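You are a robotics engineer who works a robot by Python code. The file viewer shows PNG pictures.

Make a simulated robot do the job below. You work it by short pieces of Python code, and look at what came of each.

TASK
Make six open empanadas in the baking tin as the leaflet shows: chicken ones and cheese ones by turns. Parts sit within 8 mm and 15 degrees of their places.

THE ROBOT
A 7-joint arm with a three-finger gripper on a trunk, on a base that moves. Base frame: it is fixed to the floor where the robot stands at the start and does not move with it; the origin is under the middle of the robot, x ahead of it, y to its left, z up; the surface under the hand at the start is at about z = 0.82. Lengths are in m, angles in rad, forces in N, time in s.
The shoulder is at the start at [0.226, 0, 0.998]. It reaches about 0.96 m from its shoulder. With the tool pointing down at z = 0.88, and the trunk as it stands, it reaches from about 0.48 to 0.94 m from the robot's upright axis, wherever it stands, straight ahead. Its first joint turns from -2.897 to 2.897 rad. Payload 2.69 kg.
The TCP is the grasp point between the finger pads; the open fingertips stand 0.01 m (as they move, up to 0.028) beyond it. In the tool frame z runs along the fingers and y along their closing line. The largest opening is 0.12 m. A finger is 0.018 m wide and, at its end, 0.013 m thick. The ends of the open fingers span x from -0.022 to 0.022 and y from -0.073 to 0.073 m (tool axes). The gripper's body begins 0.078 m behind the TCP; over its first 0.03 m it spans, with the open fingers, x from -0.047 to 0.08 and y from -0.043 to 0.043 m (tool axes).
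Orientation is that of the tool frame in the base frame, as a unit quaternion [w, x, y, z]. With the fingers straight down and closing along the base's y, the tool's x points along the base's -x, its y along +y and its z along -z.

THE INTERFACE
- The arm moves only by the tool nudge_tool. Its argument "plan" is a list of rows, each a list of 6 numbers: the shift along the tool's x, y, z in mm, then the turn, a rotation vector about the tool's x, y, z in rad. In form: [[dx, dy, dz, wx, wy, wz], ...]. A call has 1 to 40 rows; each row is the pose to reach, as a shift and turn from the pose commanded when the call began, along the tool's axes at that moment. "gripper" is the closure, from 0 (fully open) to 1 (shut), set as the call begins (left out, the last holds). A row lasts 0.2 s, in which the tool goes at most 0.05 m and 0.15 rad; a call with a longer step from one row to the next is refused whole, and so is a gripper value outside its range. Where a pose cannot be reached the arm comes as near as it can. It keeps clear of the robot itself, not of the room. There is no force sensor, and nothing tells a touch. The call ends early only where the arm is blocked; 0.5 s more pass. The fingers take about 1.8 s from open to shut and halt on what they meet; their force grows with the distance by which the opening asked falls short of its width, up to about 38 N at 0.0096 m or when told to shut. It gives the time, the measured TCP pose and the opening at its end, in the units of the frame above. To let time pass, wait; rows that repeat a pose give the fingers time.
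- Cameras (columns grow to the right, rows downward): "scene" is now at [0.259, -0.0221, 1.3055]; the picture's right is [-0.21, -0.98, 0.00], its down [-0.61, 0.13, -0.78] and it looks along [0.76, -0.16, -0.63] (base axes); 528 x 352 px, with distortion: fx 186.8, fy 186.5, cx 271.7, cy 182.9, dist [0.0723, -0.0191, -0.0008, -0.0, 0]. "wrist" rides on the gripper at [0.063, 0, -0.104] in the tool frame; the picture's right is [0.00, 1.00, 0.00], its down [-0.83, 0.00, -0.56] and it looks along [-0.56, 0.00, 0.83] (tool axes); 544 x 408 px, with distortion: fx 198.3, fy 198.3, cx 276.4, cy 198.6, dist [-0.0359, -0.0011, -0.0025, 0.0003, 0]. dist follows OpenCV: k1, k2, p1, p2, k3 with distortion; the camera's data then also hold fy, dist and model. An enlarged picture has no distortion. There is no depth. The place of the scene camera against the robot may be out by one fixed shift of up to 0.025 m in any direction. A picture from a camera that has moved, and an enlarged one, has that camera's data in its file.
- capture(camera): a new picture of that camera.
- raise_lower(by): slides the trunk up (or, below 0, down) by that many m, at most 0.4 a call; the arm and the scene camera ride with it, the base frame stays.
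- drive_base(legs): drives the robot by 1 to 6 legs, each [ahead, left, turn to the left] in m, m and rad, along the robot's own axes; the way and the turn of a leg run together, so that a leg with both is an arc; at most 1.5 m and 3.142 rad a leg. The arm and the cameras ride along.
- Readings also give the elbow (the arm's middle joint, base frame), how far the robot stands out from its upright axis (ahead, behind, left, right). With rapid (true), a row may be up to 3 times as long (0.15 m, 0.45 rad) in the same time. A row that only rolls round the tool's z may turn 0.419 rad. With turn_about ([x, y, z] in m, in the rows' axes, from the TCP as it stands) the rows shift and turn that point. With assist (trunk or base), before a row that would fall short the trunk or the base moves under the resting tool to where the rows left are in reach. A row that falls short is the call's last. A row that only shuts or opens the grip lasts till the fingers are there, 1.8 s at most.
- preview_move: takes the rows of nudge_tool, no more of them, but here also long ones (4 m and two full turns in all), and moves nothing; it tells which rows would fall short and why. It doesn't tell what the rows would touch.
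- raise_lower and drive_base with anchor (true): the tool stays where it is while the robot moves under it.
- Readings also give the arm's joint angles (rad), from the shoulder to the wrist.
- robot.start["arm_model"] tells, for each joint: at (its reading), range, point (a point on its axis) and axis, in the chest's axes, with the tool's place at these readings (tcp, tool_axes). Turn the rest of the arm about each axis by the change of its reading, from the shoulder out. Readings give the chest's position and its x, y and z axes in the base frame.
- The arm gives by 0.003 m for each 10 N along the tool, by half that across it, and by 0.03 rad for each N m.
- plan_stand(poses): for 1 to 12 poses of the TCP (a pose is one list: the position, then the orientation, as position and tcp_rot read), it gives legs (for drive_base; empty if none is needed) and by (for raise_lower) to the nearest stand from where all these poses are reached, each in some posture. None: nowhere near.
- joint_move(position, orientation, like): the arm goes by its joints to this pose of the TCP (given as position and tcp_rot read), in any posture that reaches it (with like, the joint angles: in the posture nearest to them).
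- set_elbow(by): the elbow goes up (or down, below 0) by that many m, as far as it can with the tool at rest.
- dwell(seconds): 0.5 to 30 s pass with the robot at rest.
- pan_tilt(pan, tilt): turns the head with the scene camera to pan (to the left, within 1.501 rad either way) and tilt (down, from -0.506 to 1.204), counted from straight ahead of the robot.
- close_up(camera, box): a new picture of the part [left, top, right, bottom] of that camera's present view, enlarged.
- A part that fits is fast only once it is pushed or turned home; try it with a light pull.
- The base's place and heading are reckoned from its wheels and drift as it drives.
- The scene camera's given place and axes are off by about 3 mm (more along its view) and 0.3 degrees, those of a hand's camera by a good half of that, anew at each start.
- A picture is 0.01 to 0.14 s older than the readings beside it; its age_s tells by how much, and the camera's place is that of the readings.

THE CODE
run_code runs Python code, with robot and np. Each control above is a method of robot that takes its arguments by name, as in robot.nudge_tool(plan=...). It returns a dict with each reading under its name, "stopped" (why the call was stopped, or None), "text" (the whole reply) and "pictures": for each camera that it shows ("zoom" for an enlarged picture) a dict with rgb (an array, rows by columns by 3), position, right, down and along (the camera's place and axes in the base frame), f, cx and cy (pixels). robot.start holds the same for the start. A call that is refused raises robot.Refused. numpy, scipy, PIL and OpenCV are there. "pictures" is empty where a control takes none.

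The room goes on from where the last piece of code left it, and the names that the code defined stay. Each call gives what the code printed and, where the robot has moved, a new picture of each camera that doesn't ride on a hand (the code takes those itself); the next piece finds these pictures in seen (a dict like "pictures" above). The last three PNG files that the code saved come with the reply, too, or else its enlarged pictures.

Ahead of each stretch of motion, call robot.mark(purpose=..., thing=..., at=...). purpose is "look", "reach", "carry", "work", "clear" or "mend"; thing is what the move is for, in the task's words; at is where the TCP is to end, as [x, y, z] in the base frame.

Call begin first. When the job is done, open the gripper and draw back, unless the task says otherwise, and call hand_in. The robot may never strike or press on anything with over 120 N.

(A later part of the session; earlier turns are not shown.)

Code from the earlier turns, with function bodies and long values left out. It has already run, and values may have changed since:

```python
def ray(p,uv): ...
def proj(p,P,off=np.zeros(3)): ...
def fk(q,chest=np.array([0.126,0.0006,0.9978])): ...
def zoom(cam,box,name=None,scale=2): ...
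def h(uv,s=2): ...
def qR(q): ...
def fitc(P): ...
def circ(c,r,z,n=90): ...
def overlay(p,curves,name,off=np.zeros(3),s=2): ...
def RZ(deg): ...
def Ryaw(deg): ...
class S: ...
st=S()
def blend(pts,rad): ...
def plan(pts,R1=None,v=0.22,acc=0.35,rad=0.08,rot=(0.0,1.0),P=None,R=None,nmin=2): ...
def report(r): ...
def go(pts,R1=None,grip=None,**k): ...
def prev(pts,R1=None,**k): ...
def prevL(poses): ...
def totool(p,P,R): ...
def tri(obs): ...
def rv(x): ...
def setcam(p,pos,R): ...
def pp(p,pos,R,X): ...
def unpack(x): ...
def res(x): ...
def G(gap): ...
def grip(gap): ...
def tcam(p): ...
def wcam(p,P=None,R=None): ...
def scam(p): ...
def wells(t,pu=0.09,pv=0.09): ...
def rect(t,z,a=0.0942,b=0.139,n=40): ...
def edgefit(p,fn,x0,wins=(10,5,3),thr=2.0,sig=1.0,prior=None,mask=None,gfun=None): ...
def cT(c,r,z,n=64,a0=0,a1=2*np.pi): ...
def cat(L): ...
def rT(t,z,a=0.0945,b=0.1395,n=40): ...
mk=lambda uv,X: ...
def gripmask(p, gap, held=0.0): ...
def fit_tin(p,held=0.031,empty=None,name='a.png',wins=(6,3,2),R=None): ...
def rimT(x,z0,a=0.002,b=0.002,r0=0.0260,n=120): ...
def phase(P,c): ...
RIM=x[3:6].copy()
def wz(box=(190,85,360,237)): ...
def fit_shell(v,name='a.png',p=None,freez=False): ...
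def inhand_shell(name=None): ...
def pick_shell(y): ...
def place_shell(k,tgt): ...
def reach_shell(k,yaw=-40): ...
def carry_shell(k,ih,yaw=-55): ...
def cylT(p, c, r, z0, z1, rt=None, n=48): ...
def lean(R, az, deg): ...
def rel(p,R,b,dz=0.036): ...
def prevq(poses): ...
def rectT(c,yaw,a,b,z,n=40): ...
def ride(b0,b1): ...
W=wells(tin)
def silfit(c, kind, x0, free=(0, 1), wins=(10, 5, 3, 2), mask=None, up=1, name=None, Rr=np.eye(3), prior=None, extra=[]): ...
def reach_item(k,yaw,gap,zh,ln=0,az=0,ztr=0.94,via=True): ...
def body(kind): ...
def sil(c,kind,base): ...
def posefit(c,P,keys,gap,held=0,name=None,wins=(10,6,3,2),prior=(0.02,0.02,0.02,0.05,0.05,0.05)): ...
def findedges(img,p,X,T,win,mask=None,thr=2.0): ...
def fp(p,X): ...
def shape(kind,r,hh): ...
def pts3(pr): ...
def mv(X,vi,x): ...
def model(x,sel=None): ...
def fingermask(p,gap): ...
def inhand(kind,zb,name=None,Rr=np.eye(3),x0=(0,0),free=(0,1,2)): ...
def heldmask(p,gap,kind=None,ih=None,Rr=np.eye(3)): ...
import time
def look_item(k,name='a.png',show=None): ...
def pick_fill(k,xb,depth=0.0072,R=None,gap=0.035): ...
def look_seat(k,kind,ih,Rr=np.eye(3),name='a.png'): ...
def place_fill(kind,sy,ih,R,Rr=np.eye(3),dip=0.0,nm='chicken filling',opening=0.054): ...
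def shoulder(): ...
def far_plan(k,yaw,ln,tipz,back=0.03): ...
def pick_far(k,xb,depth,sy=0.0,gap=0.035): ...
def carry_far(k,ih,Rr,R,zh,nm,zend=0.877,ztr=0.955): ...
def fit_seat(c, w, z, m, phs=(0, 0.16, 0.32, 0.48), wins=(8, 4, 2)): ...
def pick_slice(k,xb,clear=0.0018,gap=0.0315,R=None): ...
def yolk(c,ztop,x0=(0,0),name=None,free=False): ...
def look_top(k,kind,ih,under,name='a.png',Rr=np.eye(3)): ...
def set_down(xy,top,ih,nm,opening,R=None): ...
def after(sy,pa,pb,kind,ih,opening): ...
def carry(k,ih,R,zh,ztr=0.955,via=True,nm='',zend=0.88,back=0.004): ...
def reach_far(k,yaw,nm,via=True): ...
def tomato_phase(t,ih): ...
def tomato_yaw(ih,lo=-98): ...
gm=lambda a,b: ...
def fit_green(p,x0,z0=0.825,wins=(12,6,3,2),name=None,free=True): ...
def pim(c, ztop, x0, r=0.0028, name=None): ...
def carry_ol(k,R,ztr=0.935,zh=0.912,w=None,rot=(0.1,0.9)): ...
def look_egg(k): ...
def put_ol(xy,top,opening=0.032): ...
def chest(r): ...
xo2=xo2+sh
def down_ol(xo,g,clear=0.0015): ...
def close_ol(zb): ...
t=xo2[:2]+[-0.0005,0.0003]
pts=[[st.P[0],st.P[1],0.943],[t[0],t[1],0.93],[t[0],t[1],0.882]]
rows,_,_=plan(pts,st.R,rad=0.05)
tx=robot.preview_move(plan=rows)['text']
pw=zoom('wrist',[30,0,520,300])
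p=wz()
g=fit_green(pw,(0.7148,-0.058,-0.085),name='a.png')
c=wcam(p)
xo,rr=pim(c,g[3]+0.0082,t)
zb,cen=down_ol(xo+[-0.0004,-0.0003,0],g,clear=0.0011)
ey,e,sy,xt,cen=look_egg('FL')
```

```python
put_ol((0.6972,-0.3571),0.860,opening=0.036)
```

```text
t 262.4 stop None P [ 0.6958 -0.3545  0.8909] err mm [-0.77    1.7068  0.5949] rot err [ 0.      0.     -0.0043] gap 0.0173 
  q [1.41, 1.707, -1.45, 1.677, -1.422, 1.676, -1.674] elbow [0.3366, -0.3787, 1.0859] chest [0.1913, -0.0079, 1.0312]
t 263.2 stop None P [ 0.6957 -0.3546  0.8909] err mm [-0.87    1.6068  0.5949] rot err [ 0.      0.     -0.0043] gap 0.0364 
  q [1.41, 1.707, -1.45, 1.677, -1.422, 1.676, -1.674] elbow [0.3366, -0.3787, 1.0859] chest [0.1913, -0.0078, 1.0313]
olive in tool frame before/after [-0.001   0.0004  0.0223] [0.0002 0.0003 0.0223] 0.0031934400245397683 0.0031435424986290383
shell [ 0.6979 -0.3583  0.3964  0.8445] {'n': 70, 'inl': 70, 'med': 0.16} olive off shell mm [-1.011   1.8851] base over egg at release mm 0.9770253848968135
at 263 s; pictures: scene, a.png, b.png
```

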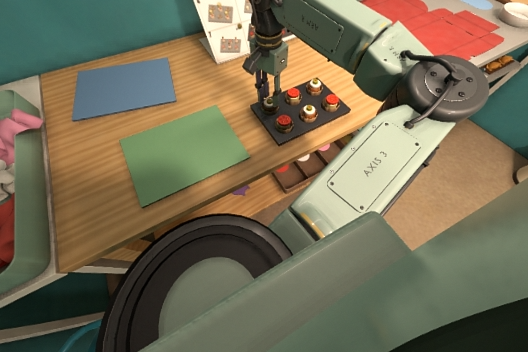

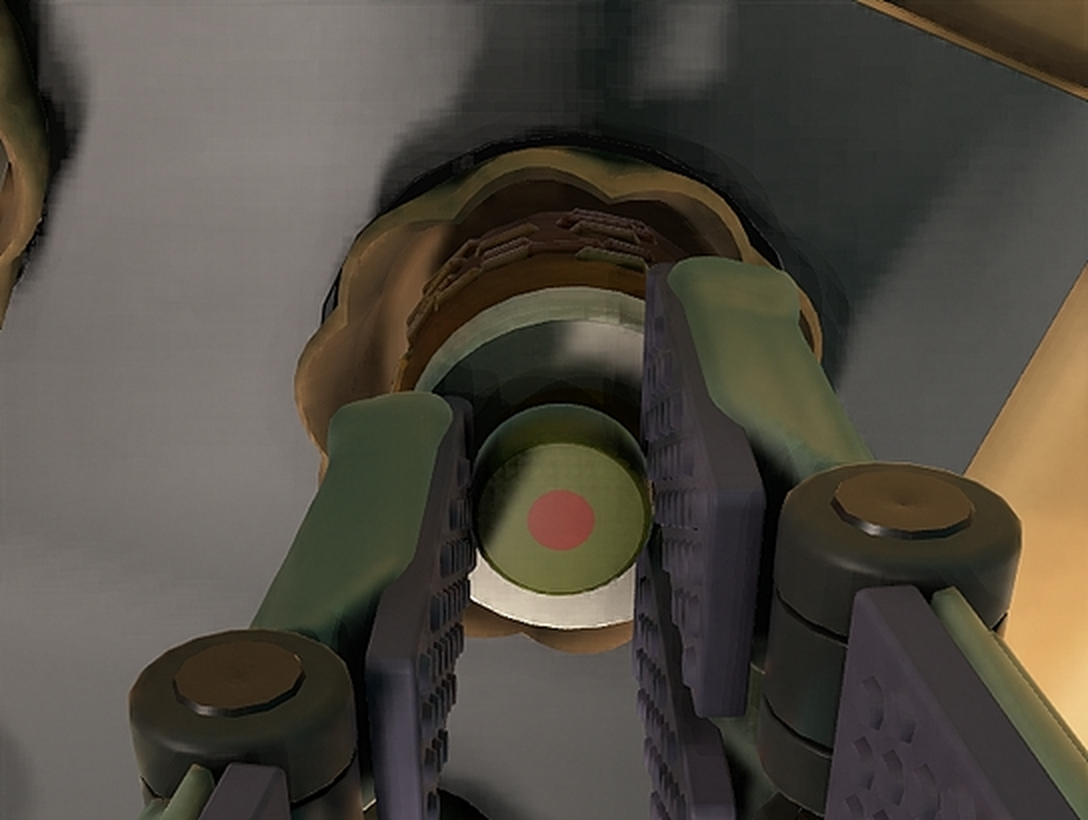

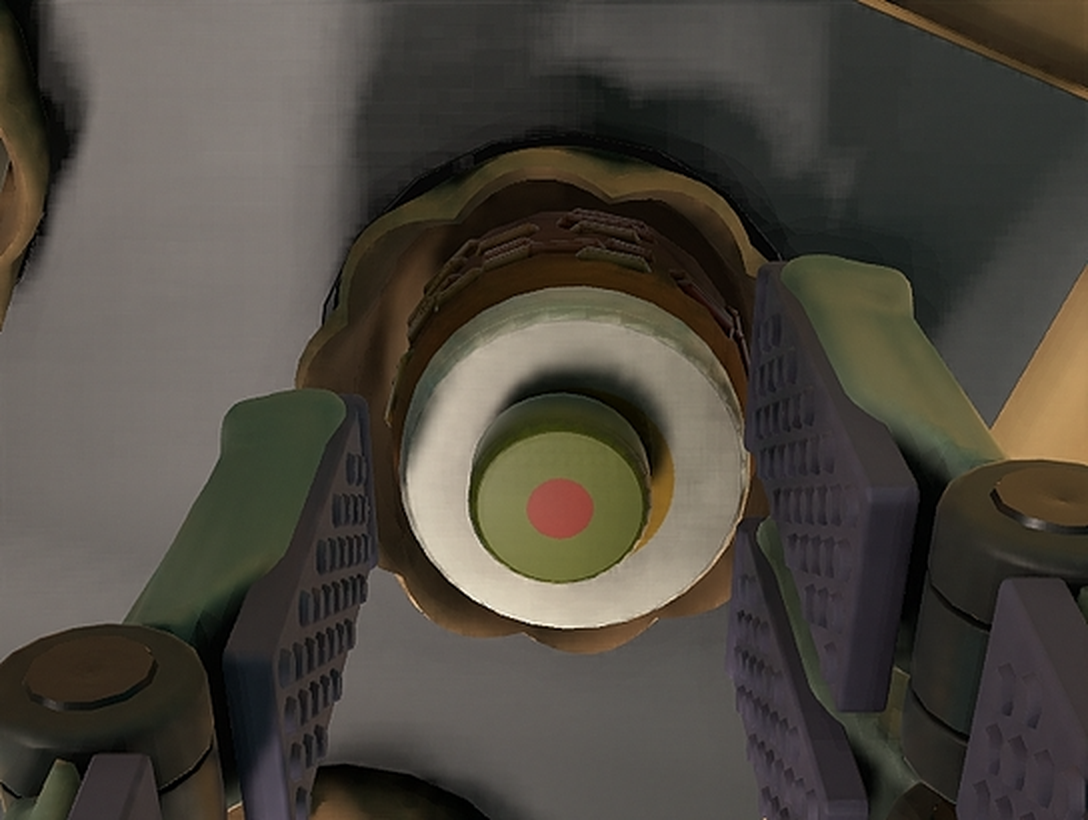

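```python
t=[0.655,-0.35,1.02]
robot.mark(purpose='clear',thing='baking tin with six empanadas',at=t)
pts=[[st.P[0],st.P[1],0.96],t]
rows,_,_=plan(pts,st.R,rad=0.04);tx=robot.preview_move(plan=rows)['text'];assert tx.startswith('every'),tx
go(pts,grip=0.0,rad=0.04);time.sleep(1.0)
ps=zoom('scene',[240,65,360,155],'a.png')
pw=zoom('wrist',[160,70,400,260],'b.png')
pl=zoom('scene',[180,0,330,75],'c.png')
```

```text
t 264.9 stop None P [ 0.655  -0.349   1.0207] err mm [0.  1.  0.7] rot err [-0.0024 -0.0032 -0.0059] gap 0.1196 
  q [1.485, 1.864, -1.253, 1.656, -1.241, 1.845, -1.691] elbow [0.3078, -0.3642, 1.145] chest [0.1913, -0.0079, 1.0312]
at 265 s; pictures: scene, a.png, b.png, c.png
```

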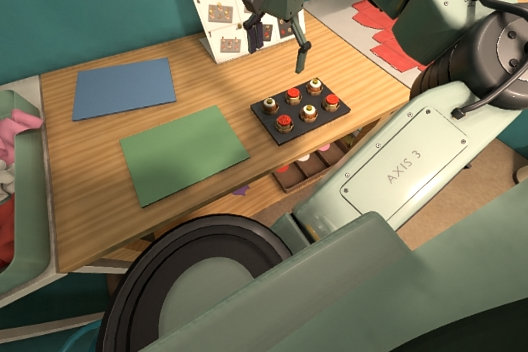

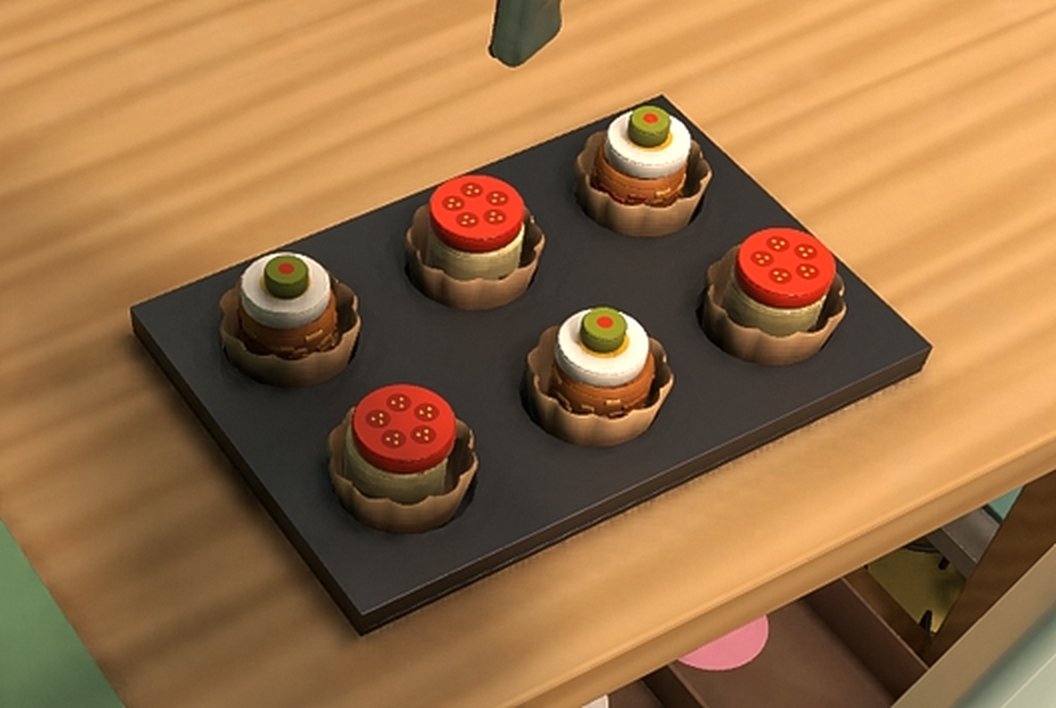

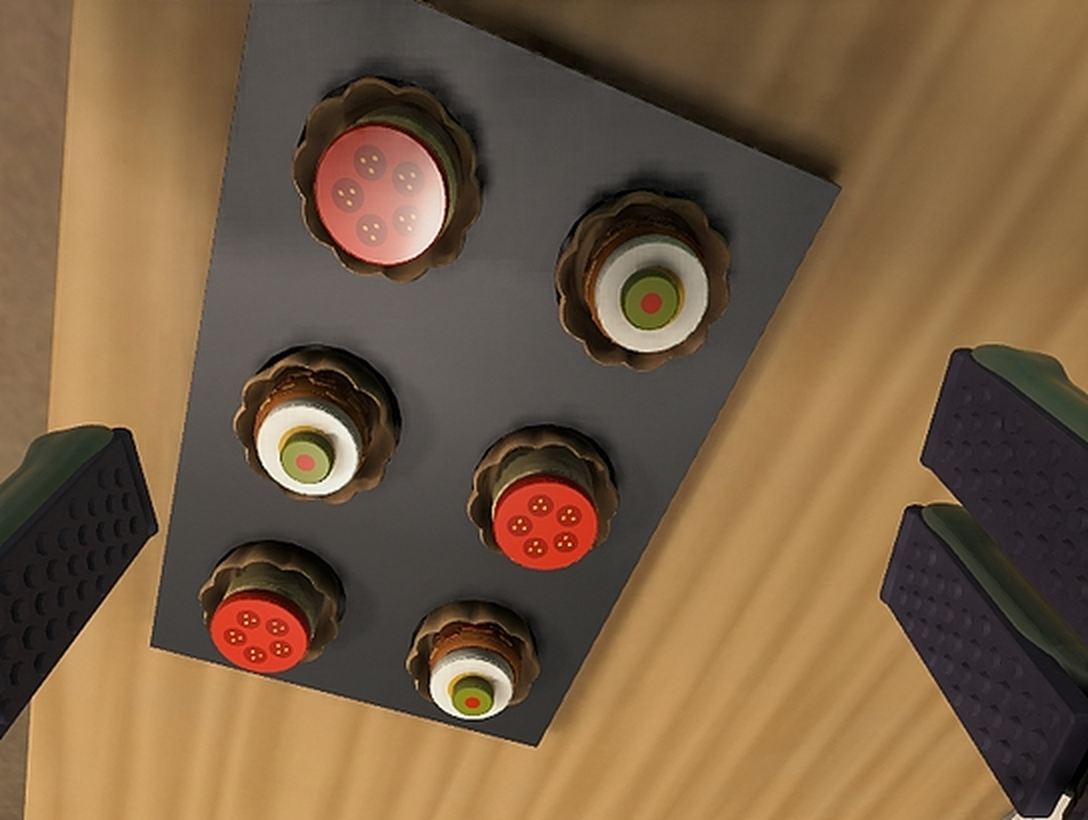

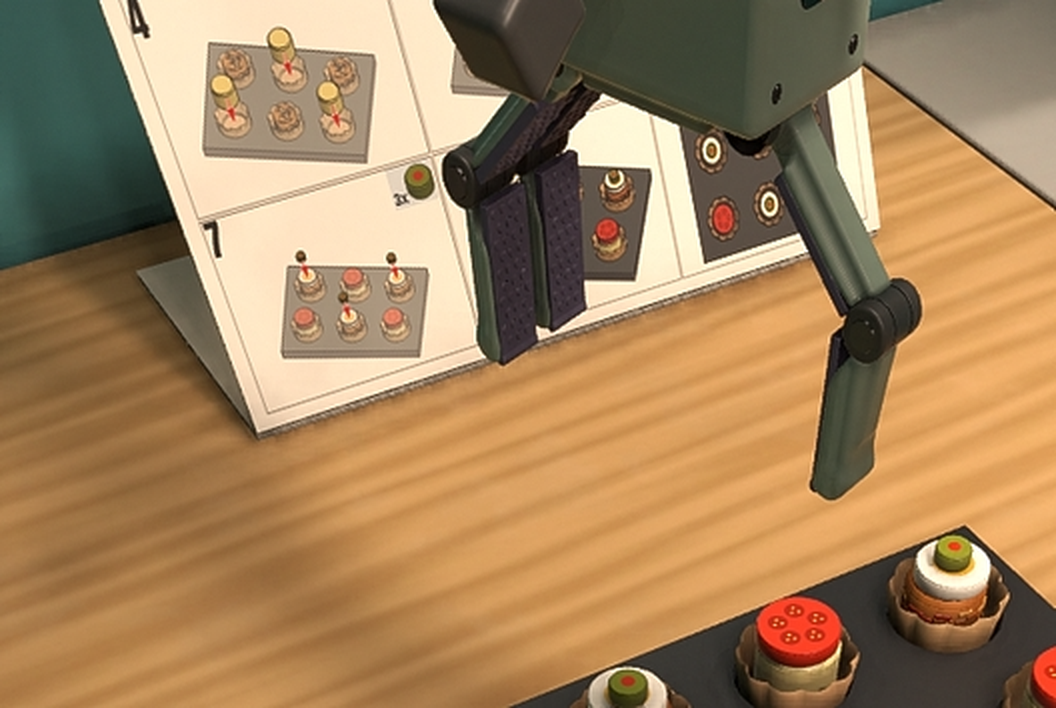

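```python
pt=zoom('wrist',[120,30,440,270]);c=wcam(pt)
fn=lambda x:rT(x[:3],x[3],0.0951,0.1401,80)
x,i=edgefit(c,fn,np.r_[0.644,-0.443,-0.091,0.831],wins=(10,5,3,2),mask=gripmask(pt,0.12));print(x,i)
Wn=wells(x[:3]);cur=[fn(x)[0]]
cw=wcam(pw)
for k,w in Wn.items():
    best=None
    for ph in (0,0.16,0.32,0.48):
        y,j=edgefit(cw,lambda y:rimT(y,x[3]+0.015,*RIM),np.r_[w,ph],wins=(4,2,1.5),thr=1.0)
        if best is None or j['inl']>best[1]['inl']:best=(y,j)
    y,j=best
    if k in('FL','FR','NM'):
        e,je=edgefit(cw,lambda y:cT(y,0.0172,x[3]+0.0295),w,wins=(6,3,2));o,_=pim(cw,x[3]+0.0377,w)
        print(k,'shell',np.round((y[:2]-w)*1e3,1),'egg',np.round((e-w)*1e3,1),'olive',np.round((o[:2]-w)*1e3,1));cur+=[cT(e,0.0172,x[3]+0.0295)[0],o]
    else:
        e,je=edgefit(cw,lambda y:cT(y,0.0195,x[3]+0.0285),w,wins=(8,4,2),gfun=gm)
        print(k,'shell',np.round((y[:2]-w)*1e3,1),'tomato',np.round((e-w)*1e3,1));cur+=[cT(e,0.0195,x[3]+0.0285)[0]]
overlay(cw,cur,'a.png')
```

```text
[ 0.6429 -0.4429 -0.092   0.8299] {'n': 230, 'inl': 228, 'med': 0.25}
FL shell [0.7 1.3] egg [1.1 1.9] olive [-1.5  2.4]
FM shell [-0.   0.2] tomato [-0.   0.2]
FR shell [0.8 1.1] egg [-0.  3.] olive [1.1 3.5]
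NL shell [2.5 0.8] tomato [2.2 0.5]
NM shell [ 0. -1.] egg [-0.2  0.4] olive [-5.9  9.1]
NR shell [-0.  -0.6] tomato [-0.8 -0.2]
at 265 s; pictures: a.png
```

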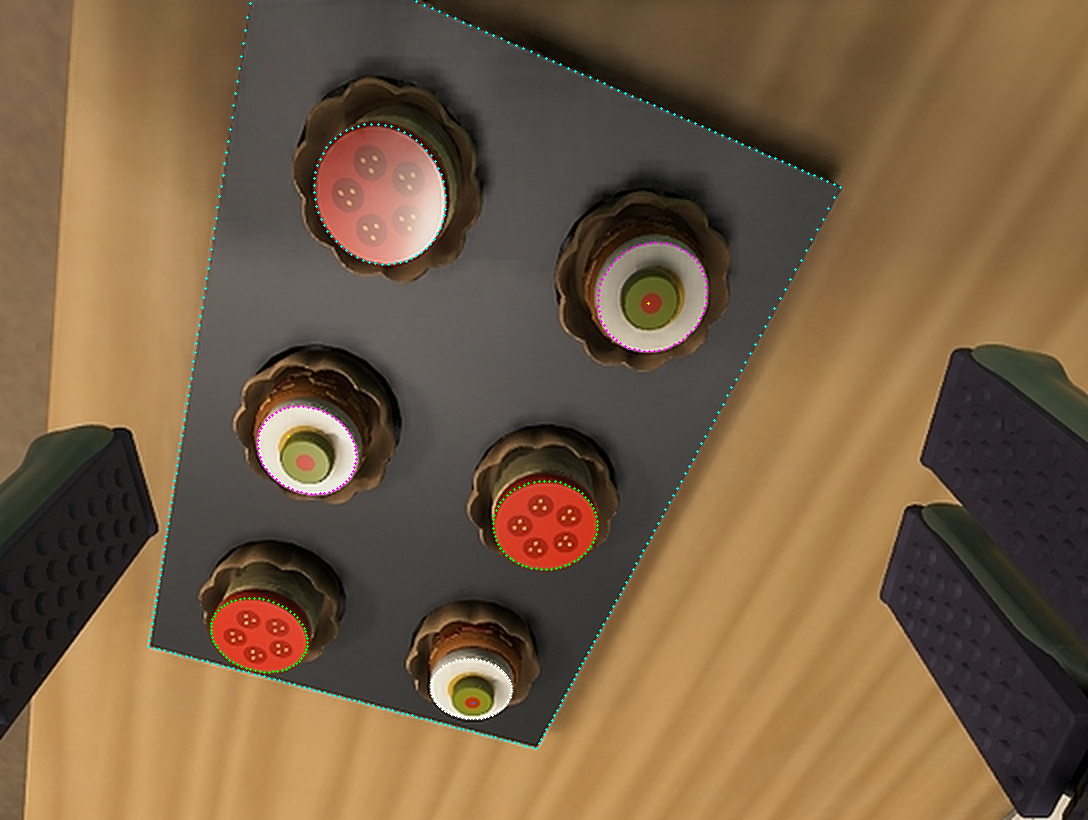

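```python
for k,nm in (('NM','a.png'),('FL','b.png'),('FR','c.png')):
    w=Wn[k];full=wcam(robot.capture(camera='wrist')['pictures']['wrist']);u=proj(full,np.r_[w,x[3]+0.03])
    z=wcam(zoom('wrist',[u[0]-46,u[1]-34.5,u[0]+46,u[1]+34.5]))
    o,j=edgefit(z,lambda y:cT(y,0.00315,x[3]+0.0377),w,wins=(14,8,4,2),gfun=gm)
    print(k,'olive off well mm',np.round((o-w)*1e3,1),j)
    overlay(z,[cT(o,0.00315,x[3]+0.0377)[0],cT(w,0.008,x[3]+0.0377)[0]],nm)
```

```text
NM olive off well mm [1.1 0.4] {'n': 64, 'inl': 64, 'med': 0.03}
FL olive off well mm [-0.5  2.5] {'n': 64, 'inl': 64, 'med': 0.02}
FR olive off well mm [1.1 3.6] {'n': 64, 'inl': 64, 'med': 0.01}
at 265 s; pictures: a.png, b.png, c.png
```

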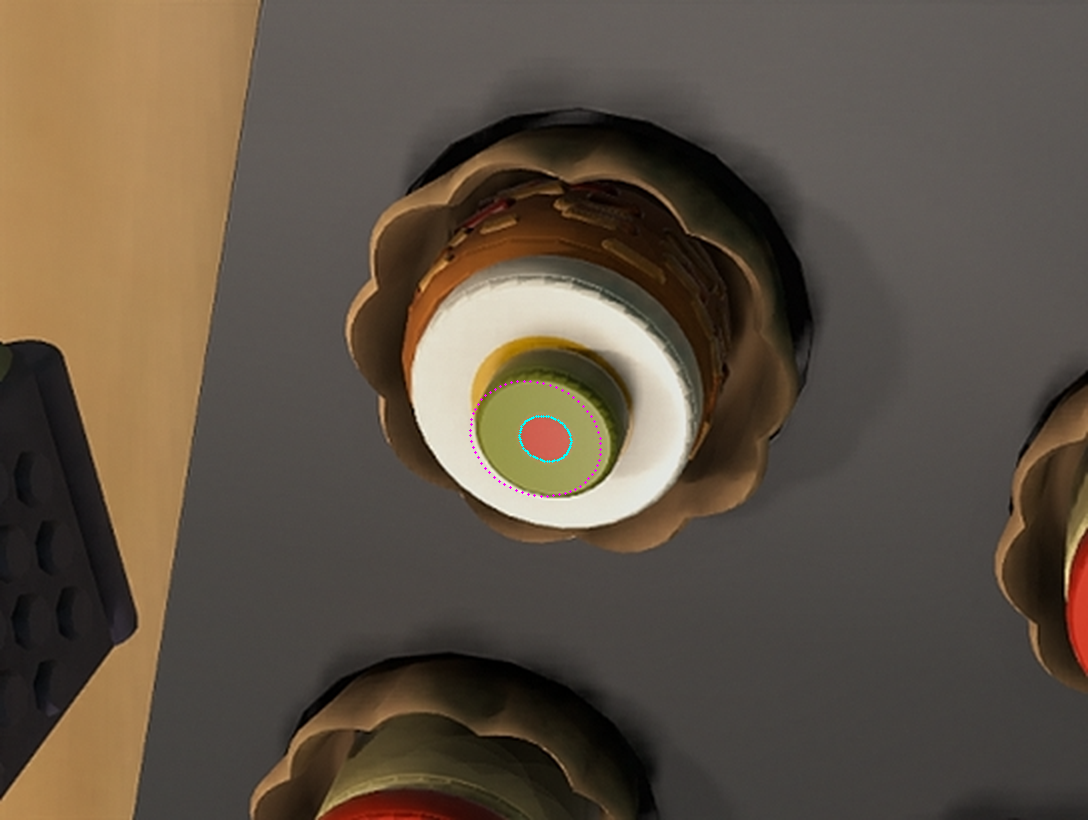

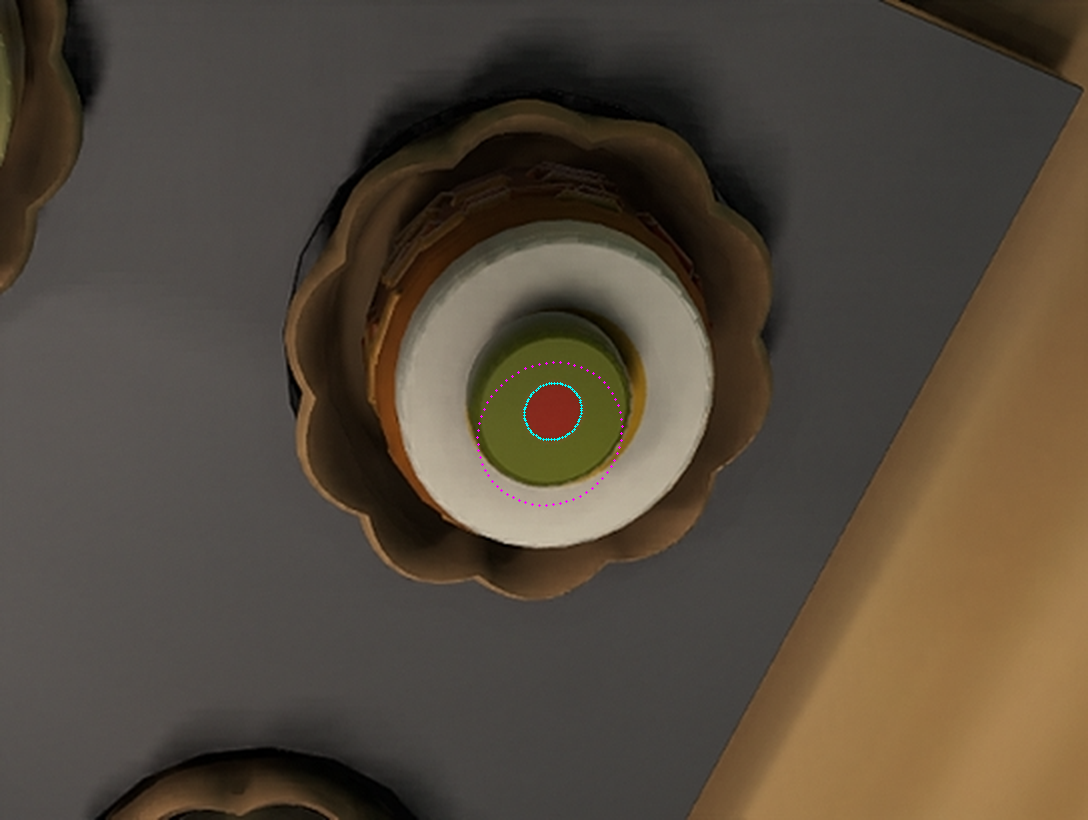

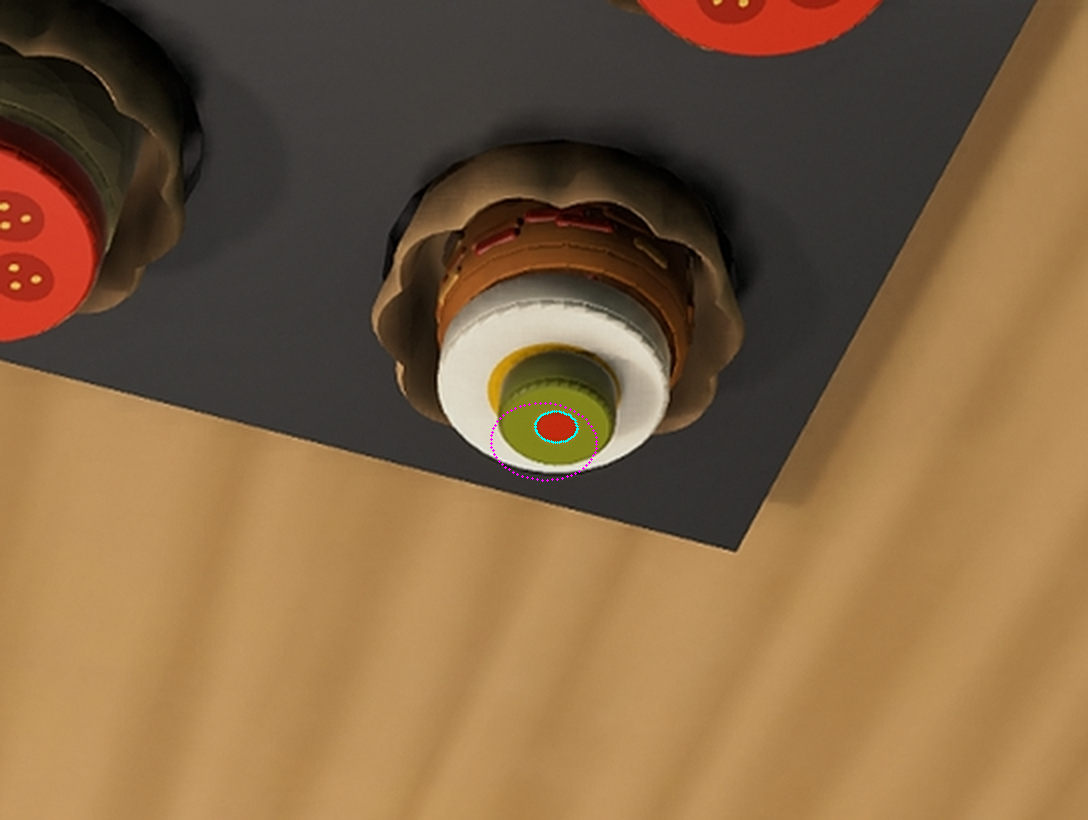

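Request:
hand_in()

```text
Handed in.
```

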